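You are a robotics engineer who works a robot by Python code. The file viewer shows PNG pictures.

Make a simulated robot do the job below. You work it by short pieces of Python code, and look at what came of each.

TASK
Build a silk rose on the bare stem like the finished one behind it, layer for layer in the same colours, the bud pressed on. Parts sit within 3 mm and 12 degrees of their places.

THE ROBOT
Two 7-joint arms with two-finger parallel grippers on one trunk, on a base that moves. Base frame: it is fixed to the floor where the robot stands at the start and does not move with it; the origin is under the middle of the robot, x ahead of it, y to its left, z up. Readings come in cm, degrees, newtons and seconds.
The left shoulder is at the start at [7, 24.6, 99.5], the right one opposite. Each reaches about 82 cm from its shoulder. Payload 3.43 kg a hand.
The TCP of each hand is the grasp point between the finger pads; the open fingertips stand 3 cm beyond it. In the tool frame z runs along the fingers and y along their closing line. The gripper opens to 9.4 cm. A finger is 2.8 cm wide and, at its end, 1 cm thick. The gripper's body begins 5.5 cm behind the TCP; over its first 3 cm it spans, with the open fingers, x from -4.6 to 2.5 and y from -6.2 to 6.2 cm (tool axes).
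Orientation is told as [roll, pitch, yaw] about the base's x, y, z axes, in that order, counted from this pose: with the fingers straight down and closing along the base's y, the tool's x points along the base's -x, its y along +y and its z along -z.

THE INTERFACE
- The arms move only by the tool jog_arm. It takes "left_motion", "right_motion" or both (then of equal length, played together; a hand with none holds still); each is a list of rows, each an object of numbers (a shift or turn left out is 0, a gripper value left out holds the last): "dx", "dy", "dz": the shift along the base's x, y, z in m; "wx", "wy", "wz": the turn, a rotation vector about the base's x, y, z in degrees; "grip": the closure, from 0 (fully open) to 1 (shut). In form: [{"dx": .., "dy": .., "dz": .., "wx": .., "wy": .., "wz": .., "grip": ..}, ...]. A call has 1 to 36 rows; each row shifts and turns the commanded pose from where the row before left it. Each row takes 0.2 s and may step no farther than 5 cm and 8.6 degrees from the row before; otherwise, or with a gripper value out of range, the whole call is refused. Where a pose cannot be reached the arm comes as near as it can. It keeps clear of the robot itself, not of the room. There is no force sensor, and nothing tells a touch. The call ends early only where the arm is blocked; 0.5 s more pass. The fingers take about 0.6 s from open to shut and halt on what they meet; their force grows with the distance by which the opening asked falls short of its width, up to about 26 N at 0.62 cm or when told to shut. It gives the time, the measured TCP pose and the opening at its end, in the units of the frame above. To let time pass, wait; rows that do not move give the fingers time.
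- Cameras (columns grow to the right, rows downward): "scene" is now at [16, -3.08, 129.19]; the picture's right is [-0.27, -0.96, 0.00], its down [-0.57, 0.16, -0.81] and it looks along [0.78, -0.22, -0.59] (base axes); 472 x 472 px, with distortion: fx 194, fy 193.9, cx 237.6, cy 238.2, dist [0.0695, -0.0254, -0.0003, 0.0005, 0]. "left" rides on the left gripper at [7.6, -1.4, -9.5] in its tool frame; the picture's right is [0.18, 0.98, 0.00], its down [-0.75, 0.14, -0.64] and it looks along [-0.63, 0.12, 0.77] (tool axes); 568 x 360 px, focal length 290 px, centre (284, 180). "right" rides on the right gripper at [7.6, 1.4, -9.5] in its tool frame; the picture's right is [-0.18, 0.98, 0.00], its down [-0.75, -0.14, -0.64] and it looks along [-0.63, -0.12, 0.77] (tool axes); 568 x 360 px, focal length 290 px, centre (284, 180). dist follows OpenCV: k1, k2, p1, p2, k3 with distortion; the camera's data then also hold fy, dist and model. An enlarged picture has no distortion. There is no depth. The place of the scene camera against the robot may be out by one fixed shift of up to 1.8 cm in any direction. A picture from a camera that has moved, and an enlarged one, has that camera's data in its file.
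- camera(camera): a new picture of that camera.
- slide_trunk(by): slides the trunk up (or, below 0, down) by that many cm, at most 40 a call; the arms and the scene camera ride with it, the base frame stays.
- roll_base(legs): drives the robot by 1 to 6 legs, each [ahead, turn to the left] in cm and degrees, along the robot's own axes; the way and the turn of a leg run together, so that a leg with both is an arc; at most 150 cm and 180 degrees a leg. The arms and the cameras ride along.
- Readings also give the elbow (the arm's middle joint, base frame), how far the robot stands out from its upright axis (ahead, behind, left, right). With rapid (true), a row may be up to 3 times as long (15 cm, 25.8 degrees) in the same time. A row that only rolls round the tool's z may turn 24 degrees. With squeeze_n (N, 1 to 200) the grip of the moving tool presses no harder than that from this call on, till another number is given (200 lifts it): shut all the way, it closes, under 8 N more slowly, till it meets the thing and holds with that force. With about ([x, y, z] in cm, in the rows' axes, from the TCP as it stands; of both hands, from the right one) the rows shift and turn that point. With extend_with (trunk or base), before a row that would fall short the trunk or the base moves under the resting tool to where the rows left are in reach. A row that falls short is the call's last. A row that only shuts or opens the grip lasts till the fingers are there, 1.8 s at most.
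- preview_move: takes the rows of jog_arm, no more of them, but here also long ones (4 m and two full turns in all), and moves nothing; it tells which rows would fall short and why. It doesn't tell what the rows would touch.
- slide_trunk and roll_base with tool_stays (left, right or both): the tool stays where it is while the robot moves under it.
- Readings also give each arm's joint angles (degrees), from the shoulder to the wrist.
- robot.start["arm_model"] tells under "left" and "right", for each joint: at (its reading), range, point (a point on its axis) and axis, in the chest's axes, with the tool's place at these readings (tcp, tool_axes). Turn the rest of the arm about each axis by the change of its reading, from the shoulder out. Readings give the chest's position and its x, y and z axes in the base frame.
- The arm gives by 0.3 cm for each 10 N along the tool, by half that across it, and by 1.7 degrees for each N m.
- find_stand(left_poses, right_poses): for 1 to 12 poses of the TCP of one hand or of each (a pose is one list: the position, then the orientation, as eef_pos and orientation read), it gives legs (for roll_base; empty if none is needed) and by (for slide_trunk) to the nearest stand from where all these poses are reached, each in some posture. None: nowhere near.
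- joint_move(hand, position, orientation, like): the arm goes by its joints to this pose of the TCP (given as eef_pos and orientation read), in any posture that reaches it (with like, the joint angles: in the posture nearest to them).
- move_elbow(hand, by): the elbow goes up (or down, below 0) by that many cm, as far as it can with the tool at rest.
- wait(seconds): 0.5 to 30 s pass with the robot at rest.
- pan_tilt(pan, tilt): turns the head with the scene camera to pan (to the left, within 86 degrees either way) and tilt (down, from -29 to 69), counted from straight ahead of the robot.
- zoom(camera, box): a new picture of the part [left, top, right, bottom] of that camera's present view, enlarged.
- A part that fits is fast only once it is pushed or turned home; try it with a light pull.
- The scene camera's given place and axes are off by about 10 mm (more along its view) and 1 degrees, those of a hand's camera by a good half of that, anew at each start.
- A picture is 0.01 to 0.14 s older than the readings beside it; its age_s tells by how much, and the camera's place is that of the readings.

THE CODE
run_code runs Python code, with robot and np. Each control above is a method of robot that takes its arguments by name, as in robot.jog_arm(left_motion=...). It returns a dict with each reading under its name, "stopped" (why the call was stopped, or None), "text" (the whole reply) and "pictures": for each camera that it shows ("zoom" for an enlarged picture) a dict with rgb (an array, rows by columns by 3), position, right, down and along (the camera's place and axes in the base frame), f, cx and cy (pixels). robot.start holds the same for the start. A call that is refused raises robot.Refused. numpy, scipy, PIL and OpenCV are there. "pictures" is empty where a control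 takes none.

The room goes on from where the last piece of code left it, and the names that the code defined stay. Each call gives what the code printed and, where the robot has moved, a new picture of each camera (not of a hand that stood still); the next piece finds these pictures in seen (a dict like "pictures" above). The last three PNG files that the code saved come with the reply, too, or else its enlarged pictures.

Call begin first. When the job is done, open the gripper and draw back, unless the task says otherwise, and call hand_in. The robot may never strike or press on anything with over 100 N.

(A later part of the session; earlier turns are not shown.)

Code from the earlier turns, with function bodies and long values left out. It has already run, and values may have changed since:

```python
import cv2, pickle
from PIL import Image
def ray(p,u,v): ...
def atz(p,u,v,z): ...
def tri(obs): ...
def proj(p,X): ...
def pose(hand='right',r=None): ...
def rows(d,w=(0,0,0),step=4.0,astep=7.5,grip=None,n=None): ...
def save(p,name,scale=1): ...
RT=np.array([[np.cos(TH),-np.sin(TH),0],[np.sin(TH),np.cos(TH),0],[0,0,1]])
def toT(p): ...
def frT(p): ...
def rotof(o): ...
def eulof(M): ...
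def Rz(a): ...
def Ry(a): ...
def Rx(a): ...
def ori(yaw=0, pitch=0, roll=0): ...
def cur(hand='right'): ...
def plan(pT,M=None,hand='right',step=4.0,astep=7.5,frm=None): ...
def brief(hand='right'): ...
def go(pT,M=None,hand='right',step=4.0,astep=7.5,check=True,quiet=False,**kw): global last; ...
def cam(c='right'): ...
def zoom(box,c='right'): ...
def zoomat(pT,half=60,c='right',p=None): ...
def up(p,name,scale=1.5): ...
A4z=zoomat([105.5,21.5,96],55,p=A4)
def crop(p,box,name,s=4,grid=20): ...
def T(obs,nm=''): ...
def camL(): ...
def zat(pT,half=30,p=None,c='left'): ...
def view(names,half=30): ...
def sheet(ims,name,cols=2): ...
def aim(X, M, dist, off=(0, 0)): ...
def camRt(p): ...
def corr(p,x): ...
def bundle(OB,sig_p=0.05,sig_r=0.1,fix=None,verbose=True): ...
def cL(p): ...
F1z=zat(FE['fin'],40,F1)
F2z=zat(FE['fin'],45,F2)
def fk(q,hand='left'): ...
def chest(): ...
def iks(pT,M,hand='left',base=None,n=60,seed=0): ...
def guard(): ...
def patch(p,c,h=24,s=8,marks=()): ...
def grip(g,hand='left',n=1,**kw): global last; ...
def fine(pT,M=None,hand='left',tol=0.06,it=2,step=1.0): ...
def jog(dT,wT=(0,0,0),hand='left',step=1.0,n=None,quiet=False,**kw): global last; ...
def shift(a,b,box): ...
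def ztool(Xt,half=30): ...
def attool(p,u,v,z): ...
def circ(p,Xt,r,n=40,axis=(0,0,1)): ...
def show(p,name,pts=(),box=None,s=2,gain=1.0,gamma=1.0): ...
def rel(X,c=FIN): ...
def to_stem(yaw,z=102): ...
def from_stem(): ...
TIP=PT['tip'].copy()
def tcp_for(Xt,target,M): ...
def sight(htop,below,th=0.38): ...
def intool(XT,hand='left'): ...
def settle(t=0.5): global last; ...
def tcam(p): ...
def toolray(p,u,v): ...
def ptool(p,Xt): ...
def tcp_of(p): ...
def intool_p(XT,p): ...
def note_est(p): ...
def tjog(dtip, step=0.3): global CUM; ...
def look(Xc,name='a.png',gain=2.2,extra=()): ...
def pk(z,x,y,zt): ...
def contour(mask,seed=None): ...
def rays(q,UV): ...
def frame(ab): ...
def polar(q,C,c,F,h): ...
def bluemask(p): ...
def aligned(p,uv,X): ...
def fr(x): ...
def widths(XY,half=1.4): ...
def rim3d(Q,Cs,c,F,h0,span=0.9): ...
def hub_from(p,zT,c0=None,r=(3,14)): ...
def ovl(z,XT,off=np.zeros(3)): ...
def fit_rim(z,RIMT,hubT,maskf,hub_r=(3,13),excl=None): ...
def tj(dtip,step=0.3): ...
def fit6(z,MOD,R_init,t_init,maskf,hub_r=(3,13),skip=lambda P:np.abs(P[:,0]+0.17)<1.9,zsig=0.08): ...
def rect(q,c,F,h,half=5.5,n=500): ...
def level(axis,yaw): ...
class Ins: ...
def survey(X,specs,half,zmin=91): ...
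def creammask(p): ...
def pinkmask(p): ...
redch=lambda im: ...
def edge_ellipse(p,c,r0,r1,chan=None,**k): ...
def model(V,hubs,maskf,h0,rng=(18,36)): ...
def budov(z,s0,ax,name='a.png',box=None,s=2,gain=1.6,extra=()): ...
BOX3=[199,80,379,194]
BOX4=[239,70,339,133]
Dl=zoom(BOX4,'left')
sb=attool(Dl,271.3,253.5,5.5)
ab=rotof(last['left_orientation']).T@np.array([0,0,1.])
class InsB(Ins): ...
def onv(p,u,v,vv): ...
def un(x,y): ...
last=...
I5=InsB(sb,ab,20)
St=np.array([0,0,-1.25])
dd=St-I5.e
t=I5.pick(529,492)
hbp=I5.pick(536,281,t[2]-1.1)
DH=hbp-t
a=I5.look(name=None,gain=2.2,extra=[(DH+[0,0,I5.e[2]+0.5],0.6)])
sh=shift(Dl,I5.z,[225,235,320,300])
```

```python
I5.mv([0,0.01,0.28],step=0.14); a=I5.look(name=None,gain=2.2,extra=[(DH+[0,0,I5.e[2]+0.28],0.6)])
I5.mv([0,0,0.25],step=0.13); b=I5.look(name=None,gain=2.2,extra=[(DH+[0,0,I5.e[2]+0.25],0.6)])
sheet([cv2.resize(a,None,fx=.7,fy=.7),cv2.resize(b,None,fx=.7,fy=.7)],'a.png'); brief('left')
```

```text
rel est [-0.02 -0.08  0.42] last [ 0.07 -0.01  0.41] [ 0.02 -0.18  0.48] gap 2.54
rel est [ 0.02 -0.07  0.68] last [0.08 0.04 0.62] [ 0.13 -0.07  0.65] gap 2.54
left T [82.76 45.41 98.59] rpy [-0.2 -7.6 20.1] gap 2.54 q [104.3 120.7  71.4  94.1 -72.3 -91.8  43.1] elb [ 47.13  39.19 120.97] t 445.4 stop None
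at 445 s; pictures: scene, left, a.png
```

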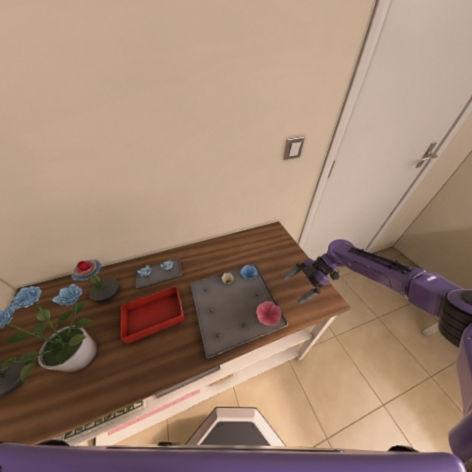

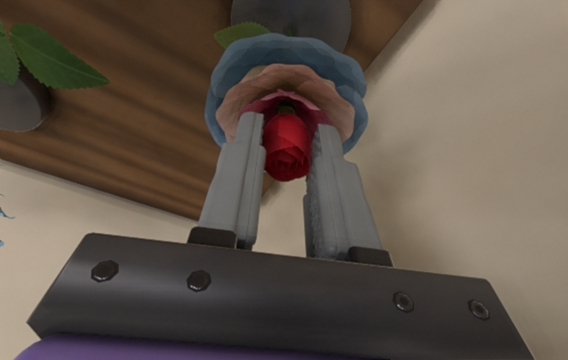

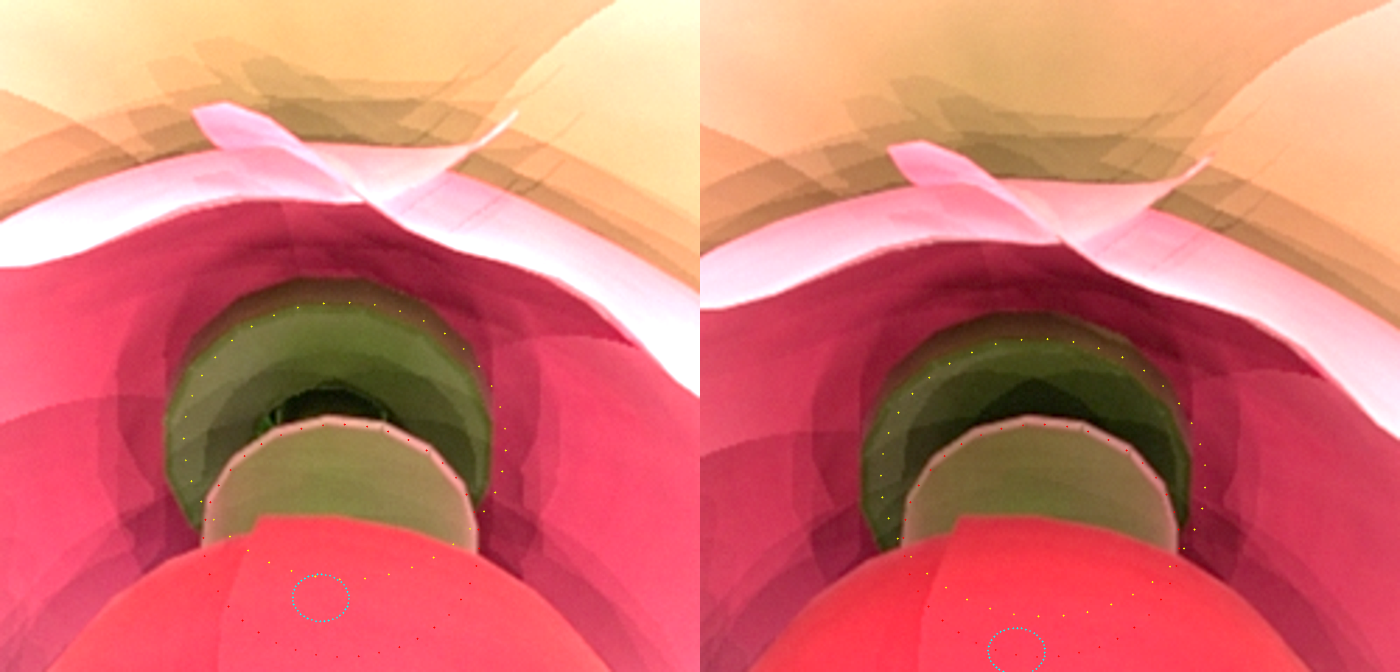

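```python
grip(1-3.4/9.4); settle()
c_=I5.look(name=None,gain=2.2,extra=[(DH+[0,0,I5.e[2]],0.6)])
Image.fromarray(c_).save('a.png')
jog([0,0,3.2],step=0.6); settle()
grip(0.0)
go([79.5,44.3,103],ori(yaw=20),hand='left',step=1.5); settle()
g=camL(); E1=zat(TIP+[0,0,0.8],62,g); E1z=zat(TIP+[0,0,-0.5],30,g)
sheet([E1,show(E1z,None,gain=2,s=1)],'b.png')
```

```text
gap 3.4 None
rel est [ 0.02 -0.06  0.66] last [0.06 0.03 0.64] [ 0.11 -0.07  0.66] gap 3.4
left T [ 82.74  45.46 101.7 ] rpy [-0.2 -7.6 20.1] gap 3.4 q [104.5 121.3  76.4  95.6 -69.3 -98.6  46. ] elb [ 47.52  39.06 121.25] t 448.3 stop None
gap 9.39 None
left T [ 79.55  44.22 102.99] rpy [ 0.1 -0.4 20.1] gap 9.39 q [  99.4  122.7   81.1   98.4  -60.5 -108.7   51.6] elb [ 45.99  39.36 122.26] t 450.8 stop None
at 451 s; pictures: scene, left, a.png, b.png
```

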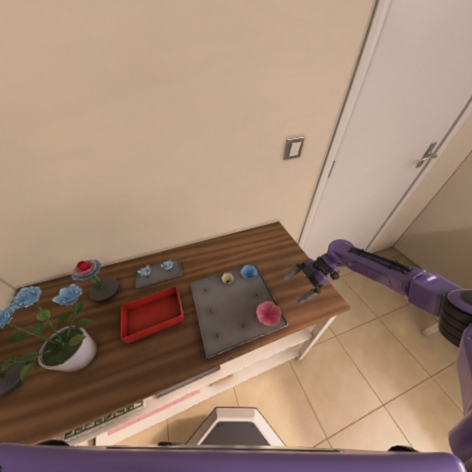

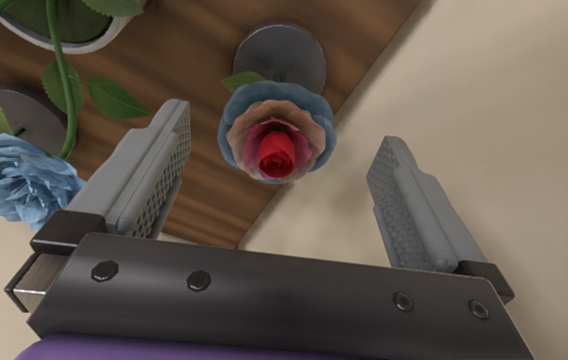

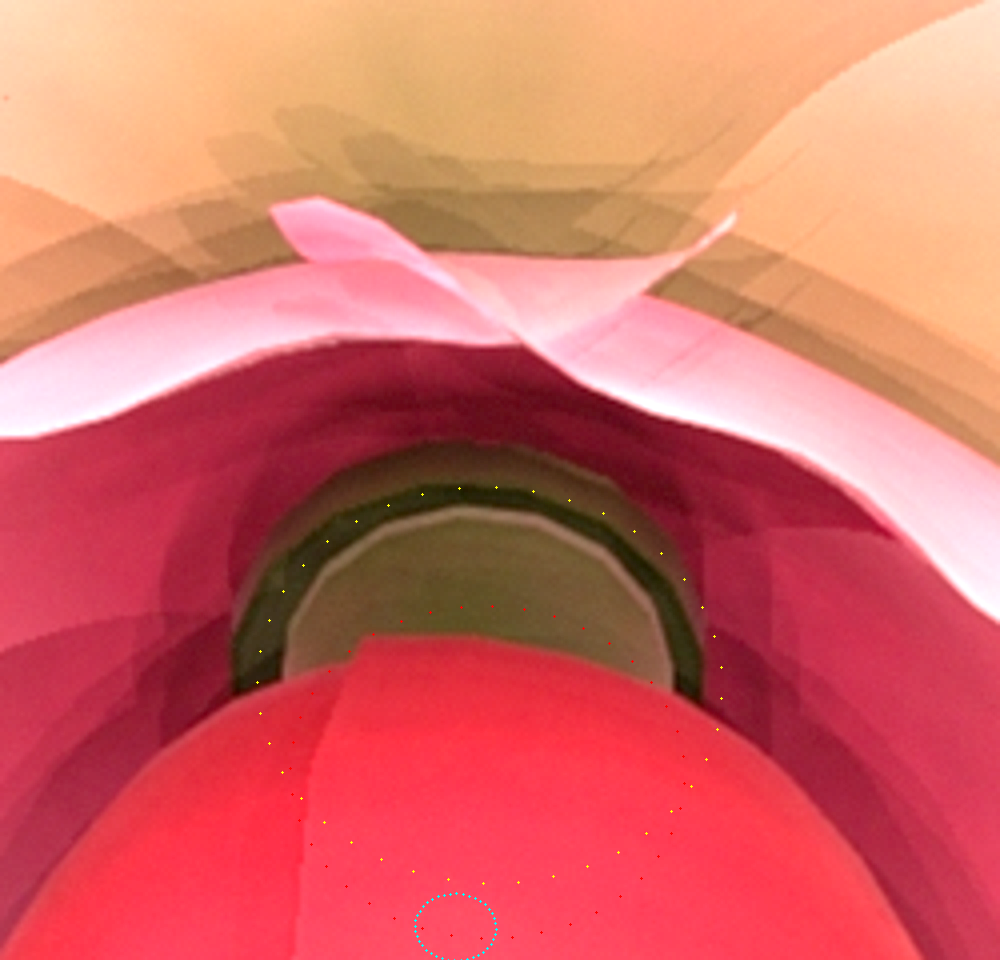

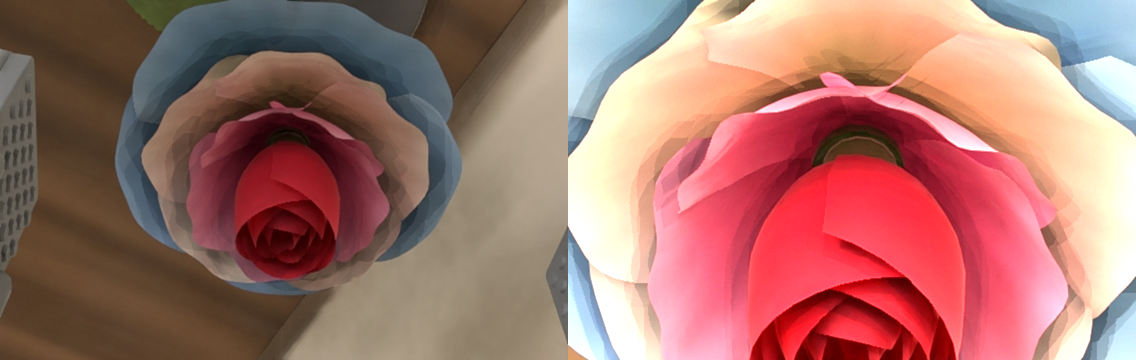

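```python
M=ori(yaw=20); MT=RT.T@M
AX=np.array([83.31,45.69,0])
grip(1.0,squeeze_n=20)
tP=AX+[0,0,97.0]-MT@np.array([-0.1,0.05,3.0])
go(tP+[0,0,2.5],M,hand='left',step=1.2); guard()
go(tP+[0,0,0.6],M,hand='left',step=0.5); settle(); brief('left')
BOX5=[189,50,389,177]
z=zoom(BOX5,'left')
show(z,'a.png',[circ(z,intool_p(AX+[0,0,96.88],z),1.15),circ(z,intool_p(AX+[0,0,92.63],z),0.6)],s=2,gain=1.6);
```

```text
gap 0.0 None
left T [ 83.14  45.71 102.44] rpy [ 0.  -0.1 20.1] gap 0.0 q [ 100.1  114.8   79.1   88.1  -60.4 -106.8   48.2] elb [ 50.33  39.41 122.68] t 455.4 stop None
left T [ 83.28  45.58 100.75] rpy [ 0.  -0.2 20.1] gap 0.0 q [ 100.3  114.4   76.2   87.6  -62.1 -103.    46.5] elb [ 50.55  39.45 122.42] t 456.6 stop None
left T [ 83.3   45.56 100.74] rpy [ 0.  -0.2 20.1] gap 0.0 q [ 100.3  114.4   76.2   87.6  -62.1 -103.    46.5] elb [ 50.55  39.45 122.42] t 457.1 stop None
at 457 s; pictures: scene, left, a.png
```

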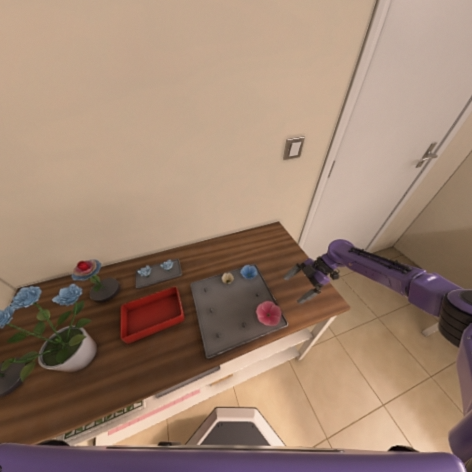

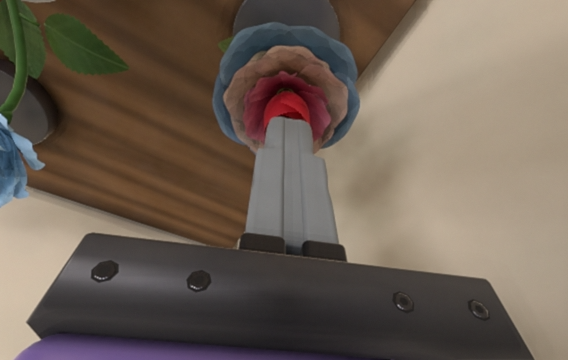

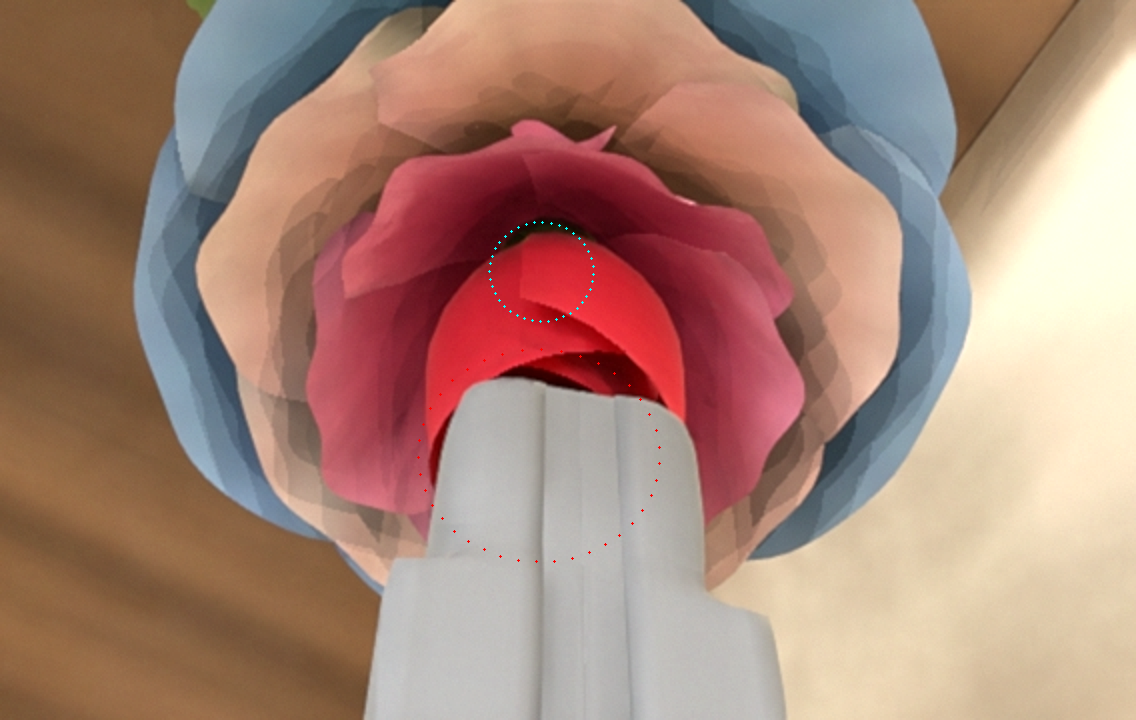

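```python
def lshift(a,b,box,m=30):
    l,t,r_,bt=box
    A=a['rgb'].astype(np.float32);B=b['rgb'].astype(np.float32)
    l0,t0=max(l-m,0),max(t-m,0)
    res=cv2.matchTemplate(B[t0:bt+m,l0:r_+m],A[t:bt,l:r_],cv2.TM_CCOEFF_NORMED); y,x=np.unravel_index(res.argmax(),res.shape)
    def sub(m_,c,p): return 0.5*(m_-p)/(m_-2*c+p)
    try: return np.array([x+sub(*res[y,x-1:x+2])+l0-l,y+sub(*res[y-1:y+2,x])+t0-t])
    except Exception: return np.array([x+l0-l,y+t0-t],float)
jog([0,0,-0.45],step=0.15,quiet=True); settle()
prev=zoom(BOX5,'left'); stall=0; PR=[prev]
for k in range(9):
    jog([0,0,-0.15],quiet=True); settle(0.6)
    z=zoom(BOX5,'left'); PR.append(z)
    s1=lshift(prev,z,[235,65,330,110]); s2=lshift(prev,z,[225,130,340,175],12)
    print(k,'z %.2f %.2f'%(toT(cur('left')[0])[2],toT(tcp_of(z)[0])[2]),'pink',s1,'bud',s2,last['stopped'])
    prev=z
    if s1[1]<1.6: stall+=1
    if stall>=3: break
sheet([PR[0],PR[-1]],'a.png')
```

```text
0 z 100.13 100.15 pink [0.01 1.19] bud [-0.16  1.46] None
1 z 100.08 99.98 pink [-0.35  4.15] bud [-0.51  4.07] None
2 z 100.13 100.03 pink [ 0.37 -0.24] bud [-0.04  0.34] None
3 z 100.13 100.05 pink [-0.81  0.68] bud [-0.63  0.6 ] None
at 463 s; pictures: scene, left, a.png
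```

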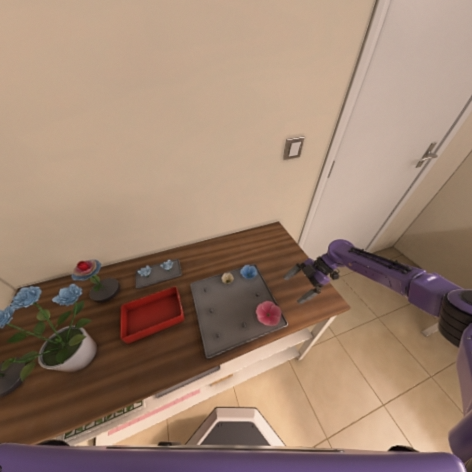

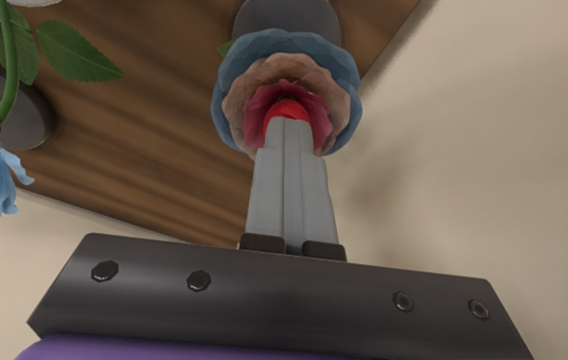

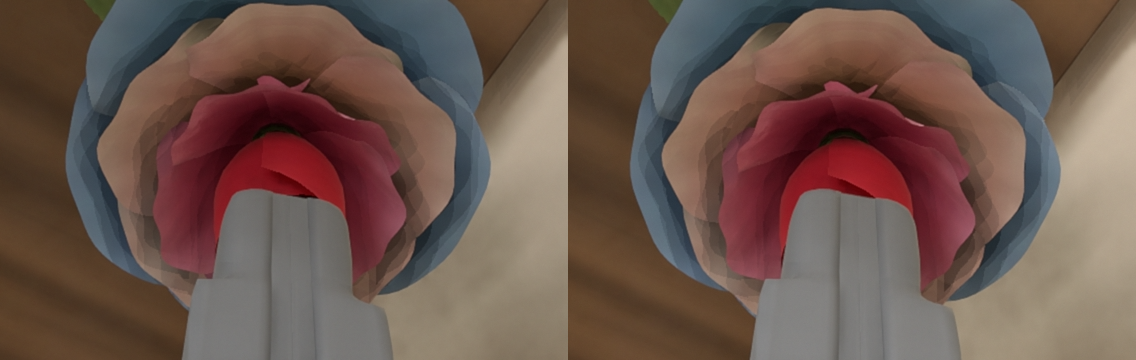

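```python
jog([0,0,-0.2],step=0.1); settle(1.0)
z=zoom(BOX5,'left'); print('pink',lshift(prev,z,[235,65,330,110]),'bud',lshift(prev,z,[225,130,340,175],12)); zp=z
jog([0,0,0.9],step=0.2); jog([0,0,2.5],step=0.8)
grip(0.0)
go([79.5,44.3,103],ori(yaw=20),hand='left',step=1.5); settle()
g=camL(); E2=zat(TIP+[0,0,0.8],62,g); E2z=zat(TIP+[0,0,-0.5],30,g)
sheet([E1,E2,show(E1z,None,gain=2,s=1),show(E2z,None,gain=2,s=1)],'b.png')
```

```text
left T [ 83.26  45.45 100.12] rpy [ 0.1 -0.3 20.1] gap 0.0 q [ 100.4  114.3   74.7   87.2  -62.9 -101.    45.5] elb [ 50.84  39.33 122.69] t 463.3 stop None
pink [-0.48 -0.44] bud [-0.54 -0.42]
left T [ 83.22  45.67 100.44] rpy [ 0.1 -0.2 20.1] gap 0.0 q [ 100.1  114.5   75.7   87.7  -62.5 -102.    46.1] elb [ 50.28  39.29 122.48] t 465.9 stop None
left T [ 83.27  45.58 102.83] rpy [ 0.1 -0.2 20.1] gap 0.0 q [  99.3  114.9   80.1   88.6  -60.  -106.9   48.6] elb [ 50.45  39.49 123.35] t 467.2 stop None
gap 9.4 None
left T [ 79.44  44.25 103.12] rpy [-0.2  0.1 20. ] gap 9.4 q [  99.6  122.6   81.    97.9  -59.8 -109.3   51.2] elb [ 46.17  39.26 122.48] t 469.4 stop None
at 470 s; pictures: scene, left, b.png
```

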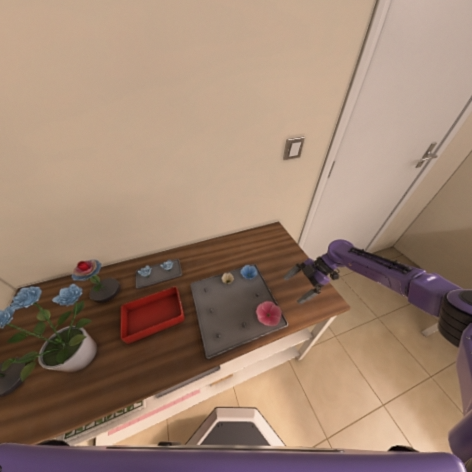

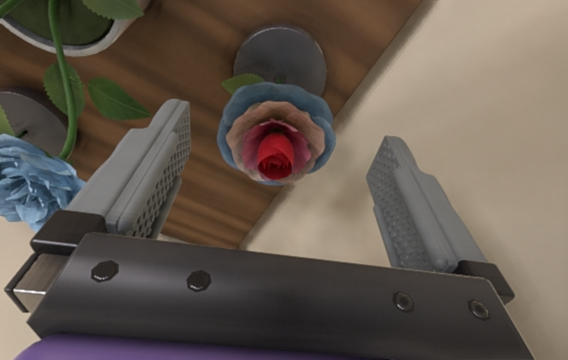

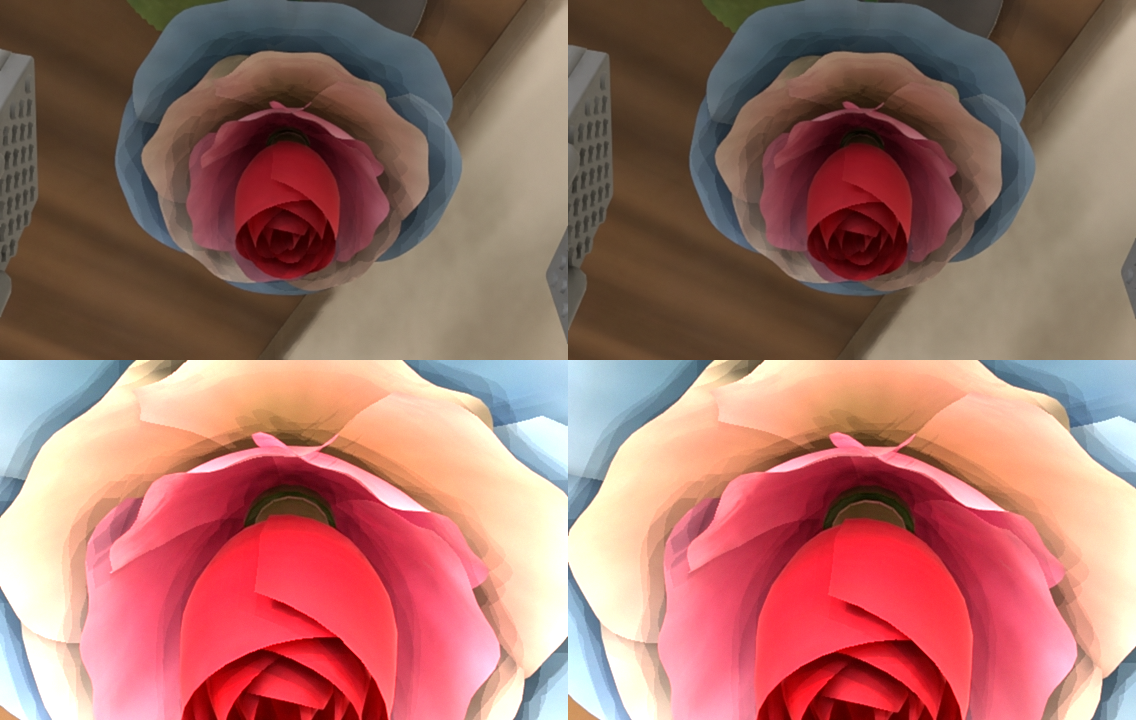

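```python
tT=I5.tcp([0,0,0.5])+np.array([-0.02,0.03,0])
grip(1-3.6/9.4)
go(tT+[0,0,3],I5.M,hand='left',step=1.2); guard()
go(tT,I5.M,hand='left',step=0.5); settle()
z=zoom(BOX4,'left'); hbz=z
show(z,'a.png',[I5.ring(z,[0,0,-0.6],0.5),I5.ring(z,[0,0,-0.6],0.6)],box=(150,60,400,300),s=3,gain=2.2,gamma=0.8)
save(zoom(BOX3,'left'),'b.png',1.5)
```

```text
gap 3.58 None
left T [ 83.05  45.48 101.62] rpy [ 0.1 -7.6 19.9] gap 3.58 q [103.7 120.7  76.4  95.2 -69.4 -97.9  45.8] elb [ 47.39  39.1  121.55] t 473.1 stop None
left T [82.56 45.4  98.75] rpy [-0.  -7.9 20. ] gap 3.58 q [105.1 121.4  71.6  95.  -72.7 -93.1  43.7] elb [ 46.98  39.   120.71] t 474.8 stop None
at 475 s; pictures: scene, left, a.png, b.png
```

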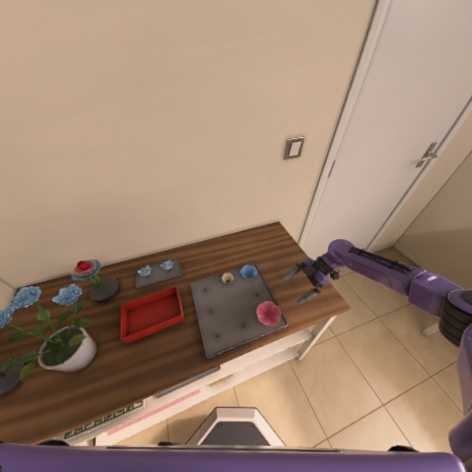

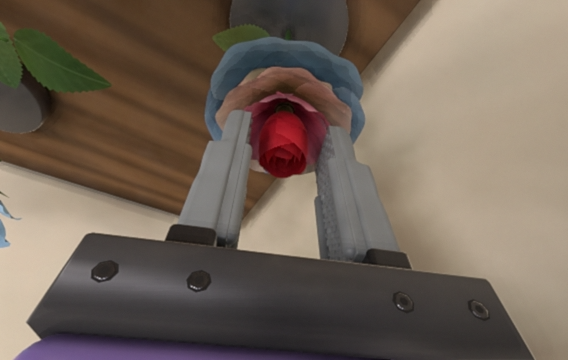

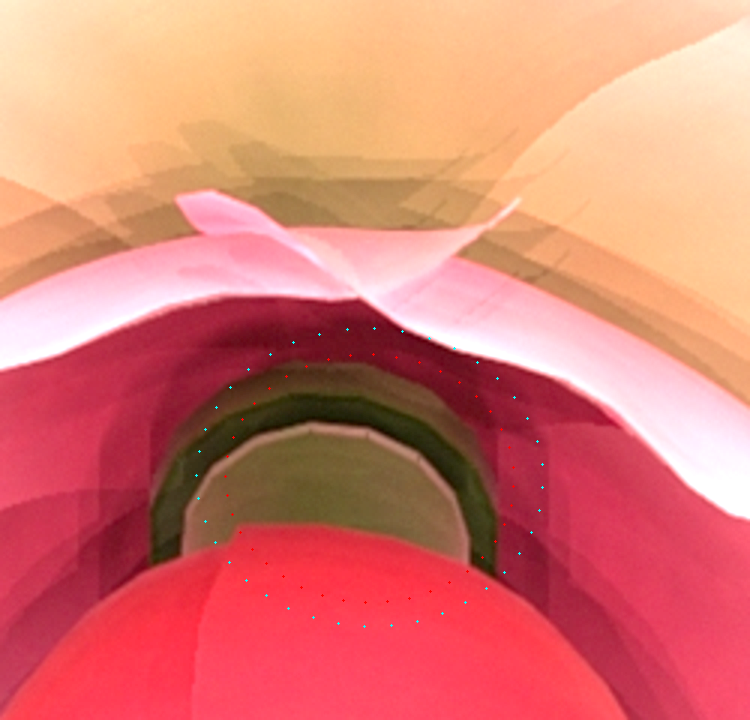

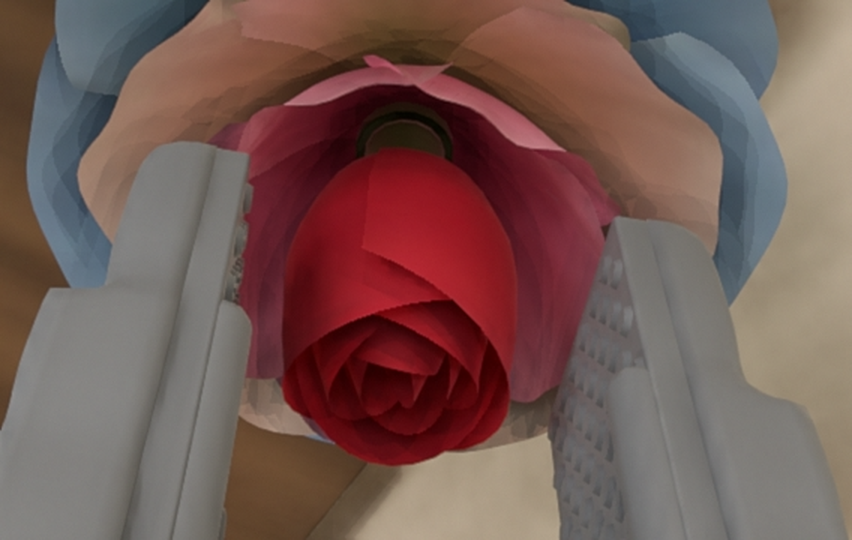

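```python
tj([0.1,0.13,0])
grip(1.0,squeeze_n=1.5); settle(); brief('left')
T0=zoom(BOX4,'left'); W0=zoom([189,0,389,127],'left')
jog([0,0,0.35],step=0.07); settle(0.8)
T1=zoom(BOX4,'left'); W1=zoom([189,0,389,127],'left')
print('bud',lshift(T0,T1,[215,215,320,260]),'pink rim',lshift(T0,T1,[190,110,340,170]),'stand',lshift(W0,W1,[90,60,200,130]))
sheet([show(T0,None,box=(150,60,400,300),s=2,gain=2.2,gamma=0.8),show(T1,None,box=(150,60,400,300),s=2,gain=2.2,gamma=0.8),W0,W1],'a.png')
```

```text
gap 2.5 None
left T [82.65 45.36 98.67] rpy [ 0.6 -8.1 20.1] gap 2.5 q [104.9 121.3  71.5  95.4 -73.5 -92.6  44.5] elb [ 47.2   38.88 120.97] t 478.9 stop None
left T [82.76 45.46 98.93] rpy [ 0.1 -8.2 20.2] gap 2.5 q [104.9 121.4  72.   95.4 -73.  -92.9  44.4] elb [ 47.05  39.   121.23] t 480.7 stop None
bud [  2.3  -17.39] pink rim [  1.15 -17.66] stand [ 2.59 -7.2 ]
at 482 s; pictures: scene, left, a.png
```

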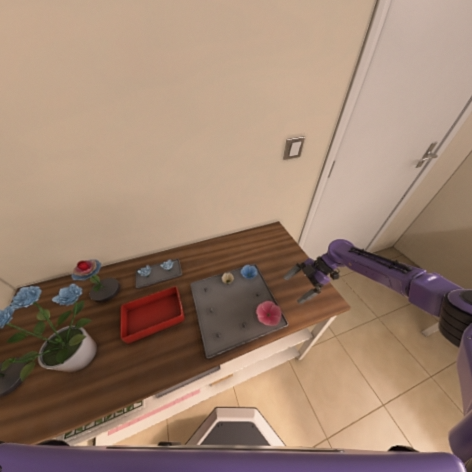

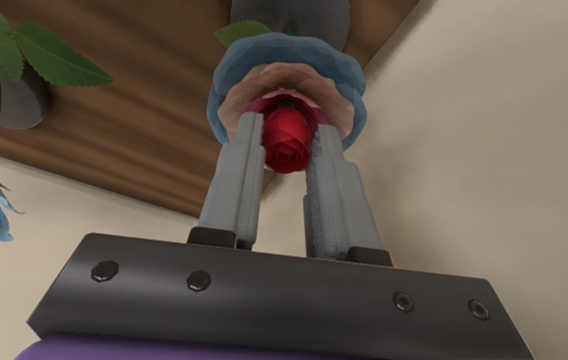

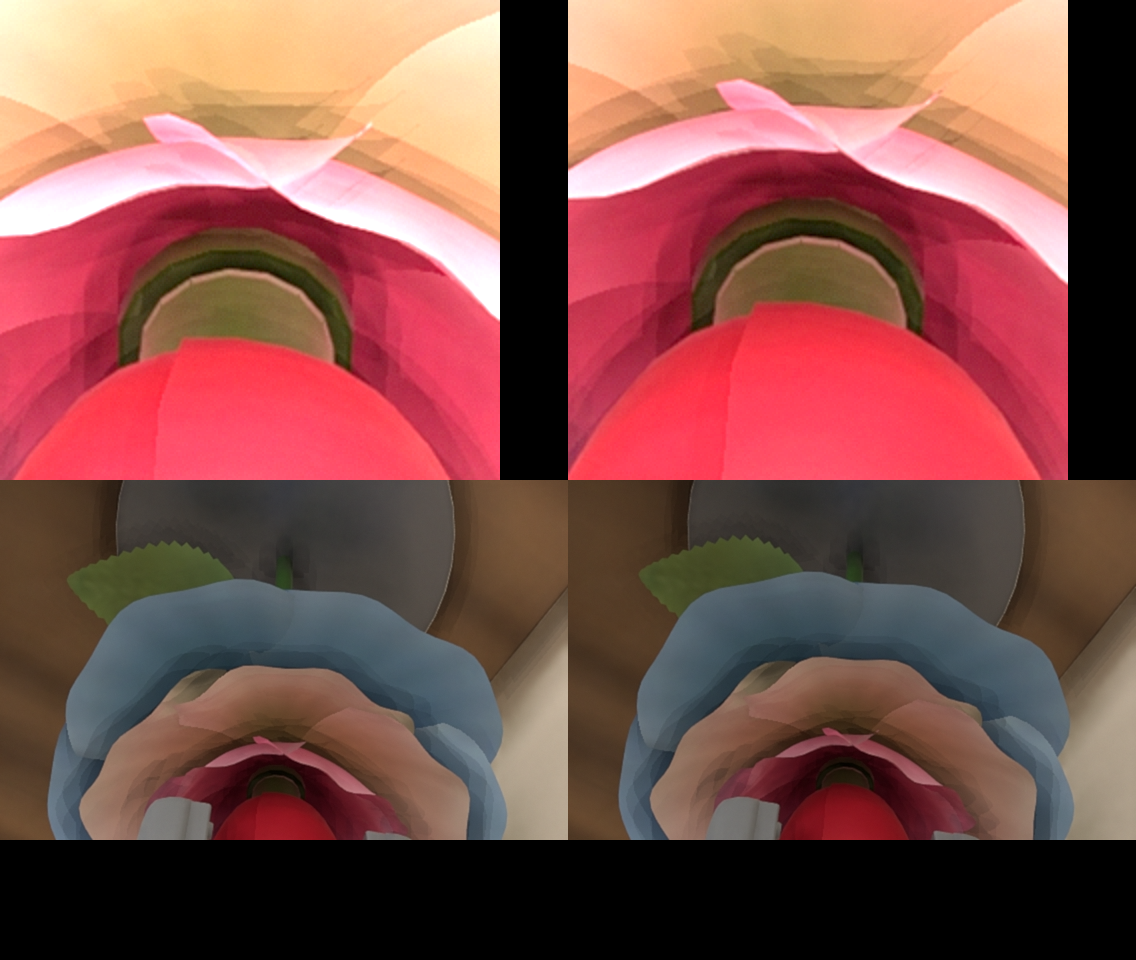

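```python
grip(1-4.0/9.4,squeeze_n=20); settle()
jog([0,0,4.0],step=0.8); grip(0.0)
go([76,44,103],ori(yaw=10,pitch=10),hand='left',step=2); guard(); settle()
g=camL(); N1=zat(TIP+[0,0,-0.5],62,g)
go([72,43.5,98.5],ori(yaw=10,pitch=25),hand='left',step=1.5,astep=5); guard(); settle()
g=camL(); N2=zat(TIP+[0,0,-0.5],62,g)
sheet([N1['rgb'][::-1,::-1],F1z['rgb'][::-1,::-1],N2['rgb'][::-1,::-1],A4z['rgb'][::-1,::-1]],'a.png')
```

```text
gap 4.02 None
left T [ 82.62  45.37 103.07] rpy [ 0.2 -8.3 20.3] gap 4.02 q [ 102.8  121.7   79.3   96.9  -68.3 -100.2   47.5] elb [ 46.87  39.17 121.71] t 484.1 stop None
gap 9.41 None
left T [ 75.91  43.74 102.97] rpy [  0.1 -10.1  10.1] gap 9.41 q [ 103.7  136.9   81.1  110.9  -68.5 -101.3   36.4] elb [ 39.6   37.01 120.03] t 486.2 stop None
left T [71.96 43.72 98.48] rpy [  0.2 -24.7  10. ] gap 9.41 q [ 70.7 146.6  76.8 120.4 -78.  -42.4  13.7] elb [ 35.32  35.08 131.54] t 488.2 stop None
at 489 s; pictures: scene, left, a.png
```

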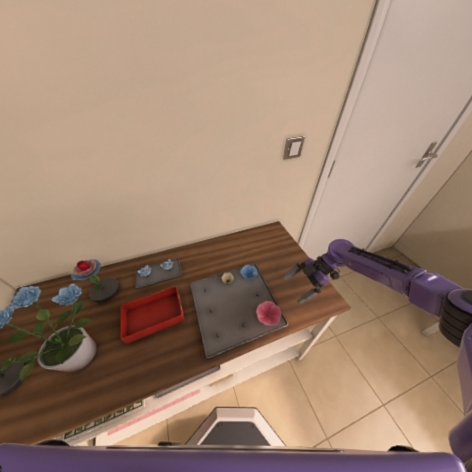

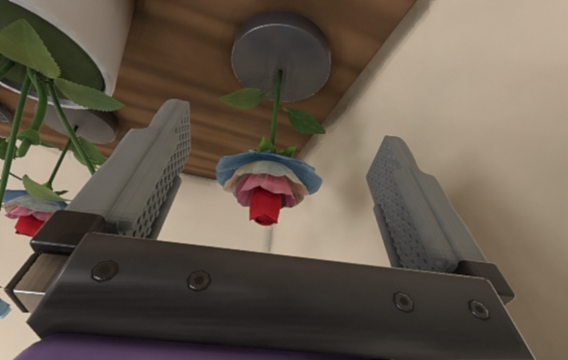

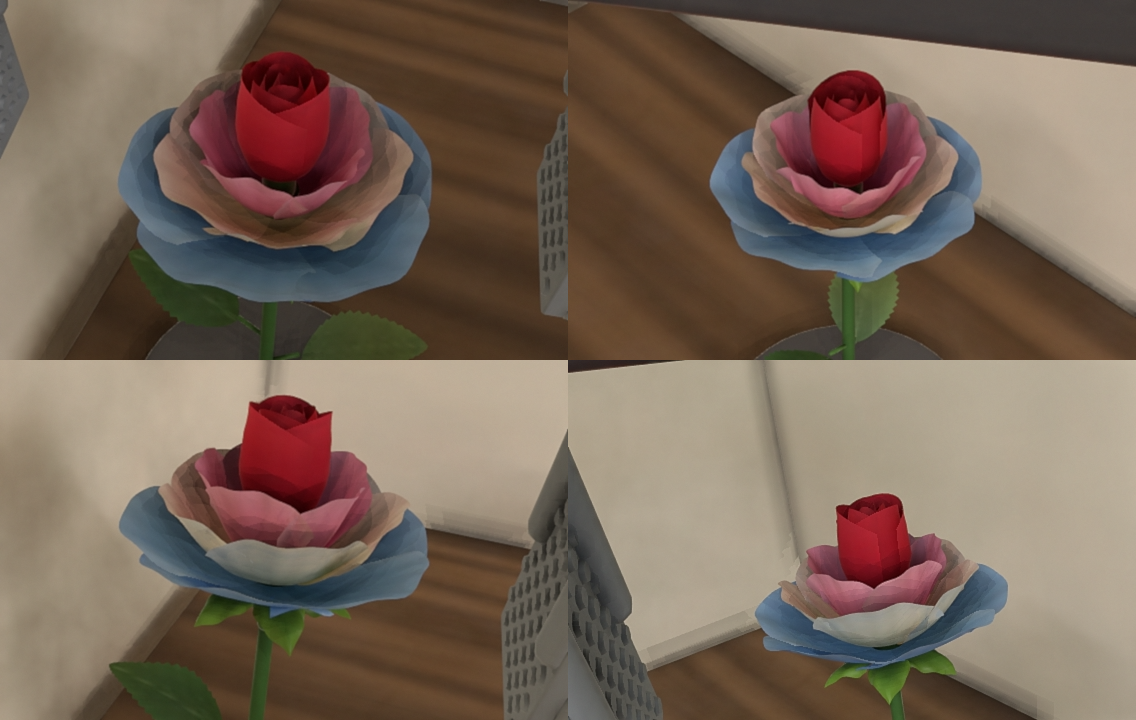

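```python
T([(cL(N1),567-284,359-80),(cL(N2),567-288,359-(408-360)),(cL(E2),857-568,240)],'bud top (model: 96.8)')
go([76,44,104],ori(yaw=10,pitch=10),hand='left',step=2,astep=5); guard()
go([79,43,109],ori(yaw=15),hand='left',step=2,astep=5); guard()
for tg,yw in [([80,33,112],15),([82,24,113],10),([83,12,113],5),([82,0,112],-5),([74,-16,110],-15)]:
    go(tg,ori(yaw=yw),hand='left',step=3,quiet=True); guard()
brief('left')
go([74,-53,97],ori(yaw=55,pitch=28),hand='right',step=3)
go([70,-52,106],ori(yaw=10,pitch=10),hand='right',step=3)
last=robot.pan_tilt(pan=42,tilt=45)
sc=cam('scene'); u,v=proj(sc,frT([88,28,88])); z=zoom([u-85,v-85,u+85,v+85],'scene'); save(z,'a.png',1.6)
print(last['left_finger_gap'],last['right_finger_gap'])
```

```text
bud top (model: 96.8) [83.03 45.59 97.26] [0.09 0.08 0.05]
left T [ 76.13  43.92 104.09] rpy [ -0.1 -10.5   9.8] gap 9.41 q [ 59.3 135.8  95.8 110.3 -56.4 -67.5  21.5] elb [ 42.23  36.8  135.03] t 490.1 stop None
left T [ 79.02  43.15 108.92] rpy [ 0.1  0.1 15.1] gap 9.41 q [ 48.1 129.1 111.3 101.1 -41.8 -87.1  34.5] elb [ 46.96  37.18 136.48] t 491.3 stop None
left T [ 73.92 -16.08 110.1 ] rpy [  0.1   0.  -15.1] gap 9.41 q [  79.1   37.5  107.5  120.4  -44.8 -130.6  134. ] elb [ 77.46  16.07 121.3 ] t 499.5 stop None
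right T [ 73.87 -53.07  97.05] rpy [ -0.  -28.3  55.1] gap 9.42 q [ 94.9  64.7  66.1  98.4 -50.8 -59.7 -38. ] elb [ 37.28 -64.58 124.9 ] t 501.1 stop None
right T [ 69.94 -51.89 105.86] rpy [-0.1 -9.8  9.9] gap 9.42 q [118.7  65.1  56.9 115.7 -61.5 -82.6  40.6] elb [ 35.75 -64.19 130.57] t 503.1 stop None
9.41 9.42
at 505 s; pictures: scene, right, left, a.png
```

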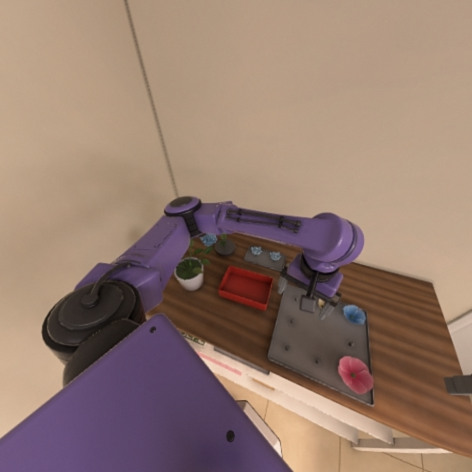

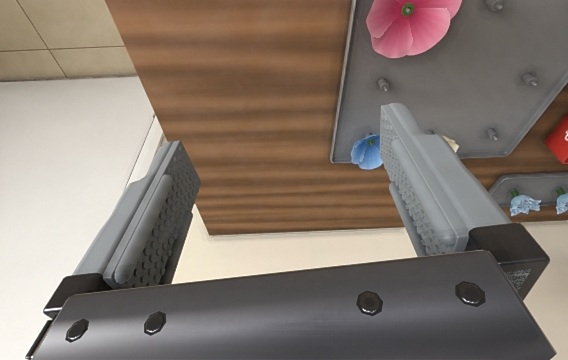

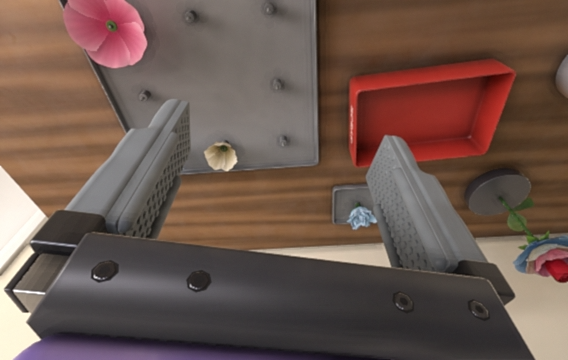

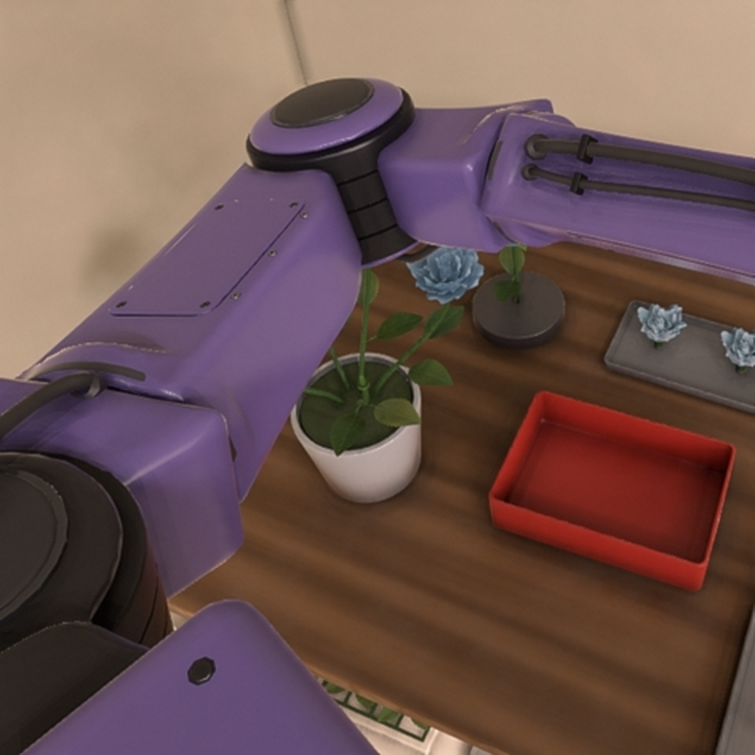

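```python
def rings(q,xy):
    out=[]
    for r_,z_ in ((1.15,96.88),(2.5,95.3),(3.58,94.55),(4.6,93.35),(2.5,90.52)):
        out.append(np.array([proj(q,frT([xy[0]+r_*np.cos(t),xy[1]+r_*np.sin(t),z_])) for t in np.linspace(0,2*np.pi,48,endpoint=False)]))
    return out
a=show(N2,None,rings(cL(N2),(83.32,45.68)),box=(110,30,470,350),s=2,gain=1.2)[::-1,::-1]
b=show(F1z,None,rings(cL(F1z),(105.73,20.9)),box=(110,30,470,350),s=2,gain=1.2)[::-1,::-1]
c=show(N1,None,rings(cL(N1),(83.32,45.68)),box=(110,30,470,350),s=2,gain=1.2)[::-1,::-1]
d=show(F2z,None,rings(cL(F2z),(105.73,20.9)),box=(110,30,470,350),s=2,gain=1.2)[::-1,::-1]
sheet([a,b,c,d],'a.png')
```

```text
at 505 s; pictures: a.png
```

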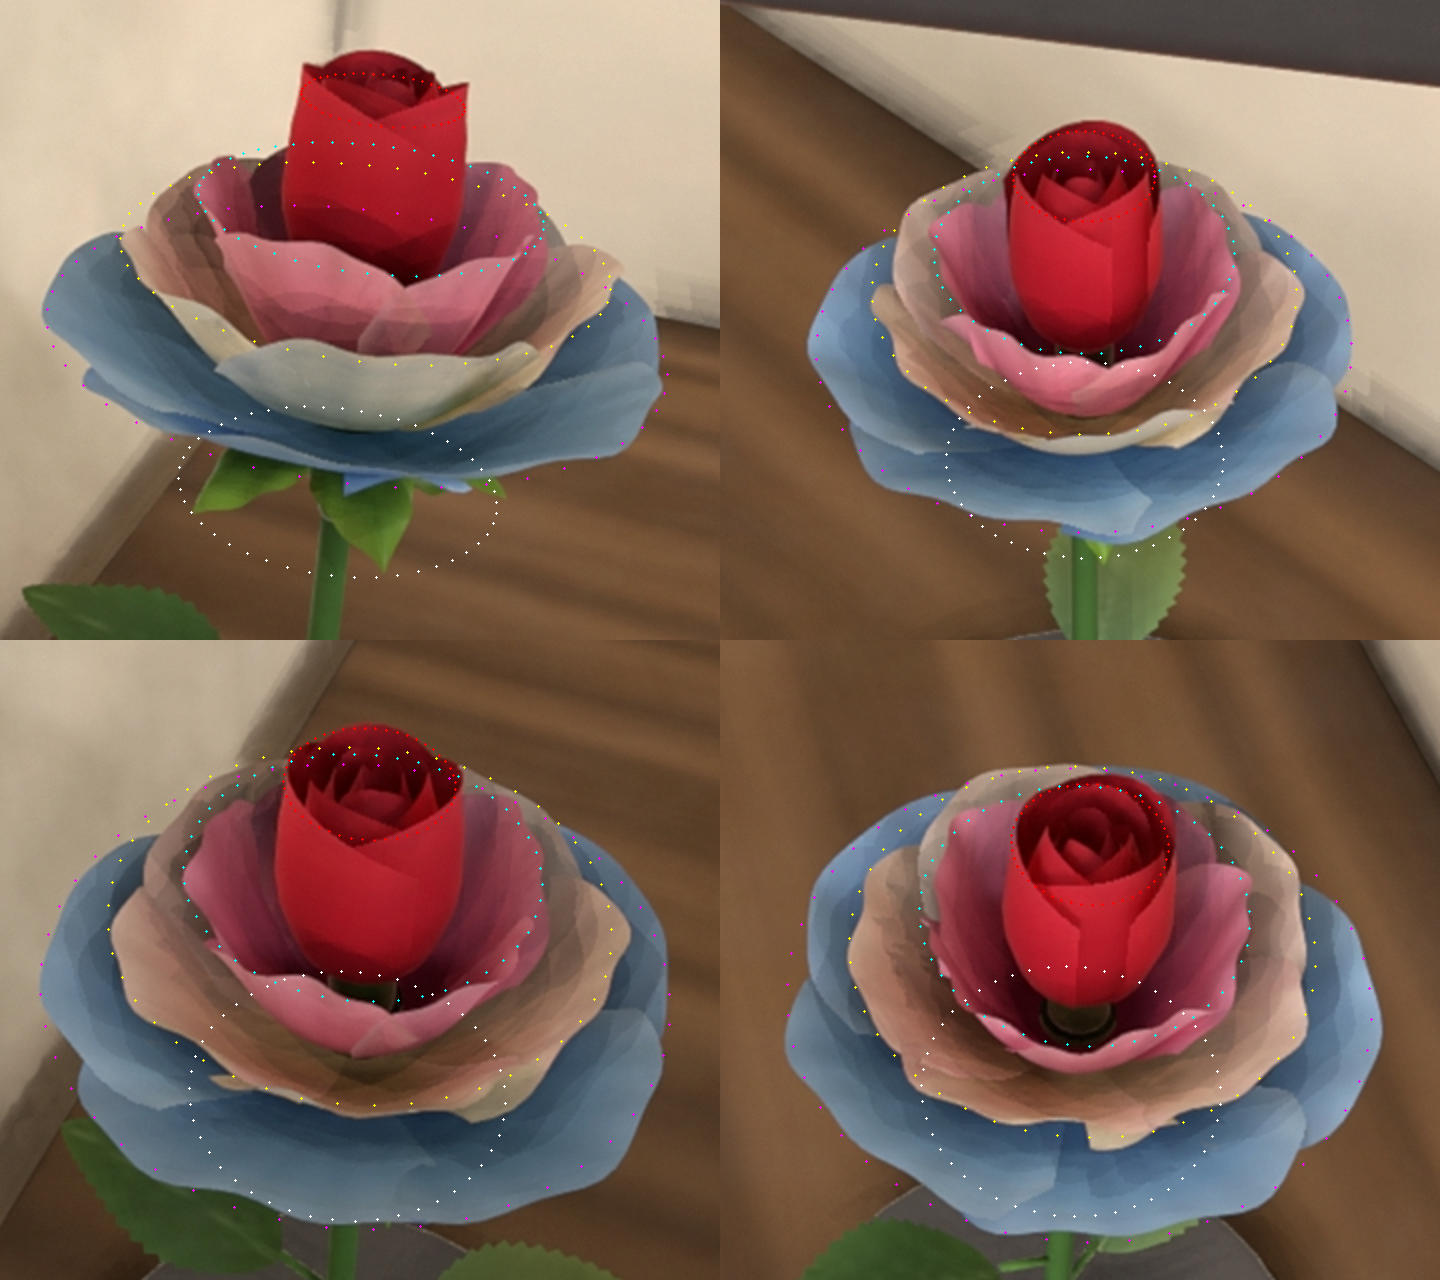

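```python
last=robot.move_elbow(hand='left',by=16)
last=robot.roll_base(legs=[[-15,0]]); print(last['stopped']); brief('left')
sc=cam('scene'); u,v=proj(sc,frT([88,28,88])); z=zoom([u-65,v-65,u+65,v+65],'scene'); save(z,'a.png',1.8)
```

```text
None
left T [ 59.82 -10.99 110.05] rpy [  0.1   0.  -15.1] gap 9.41 q [120.5  36.   67.3 120.4 -44.  -89.5 108.6] elb [ 61.24  21.69 136.88] t 508.4 stop None
at 508 s; pictures: scene, right, left, a.png
```

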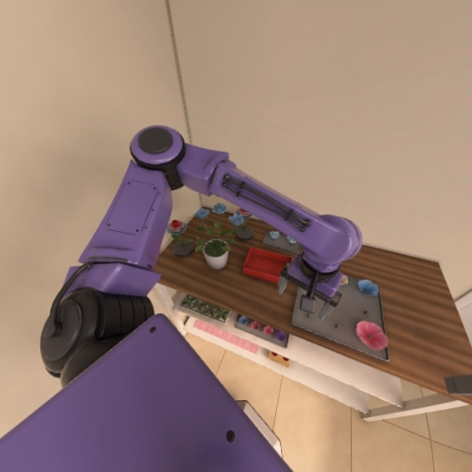

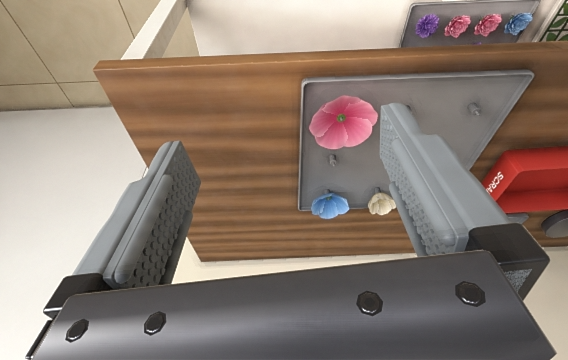

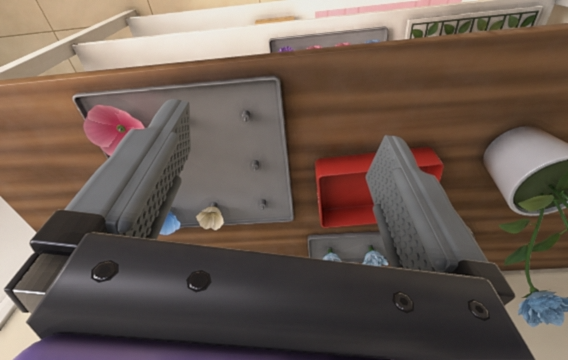

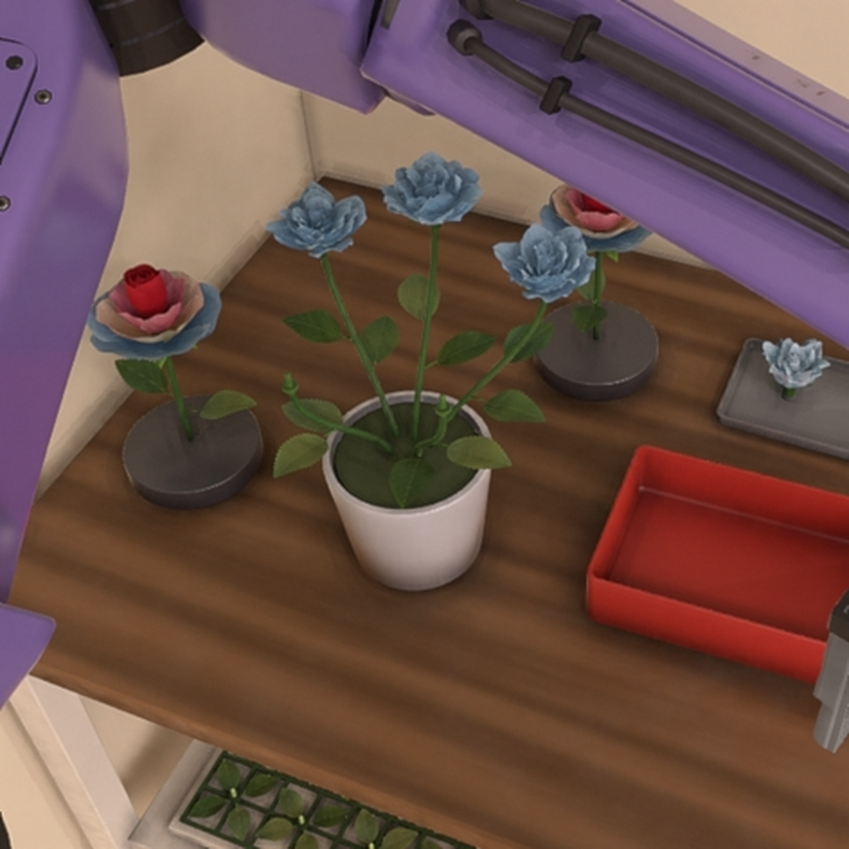

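Request:
hand_in()

```text
Handed in.
```

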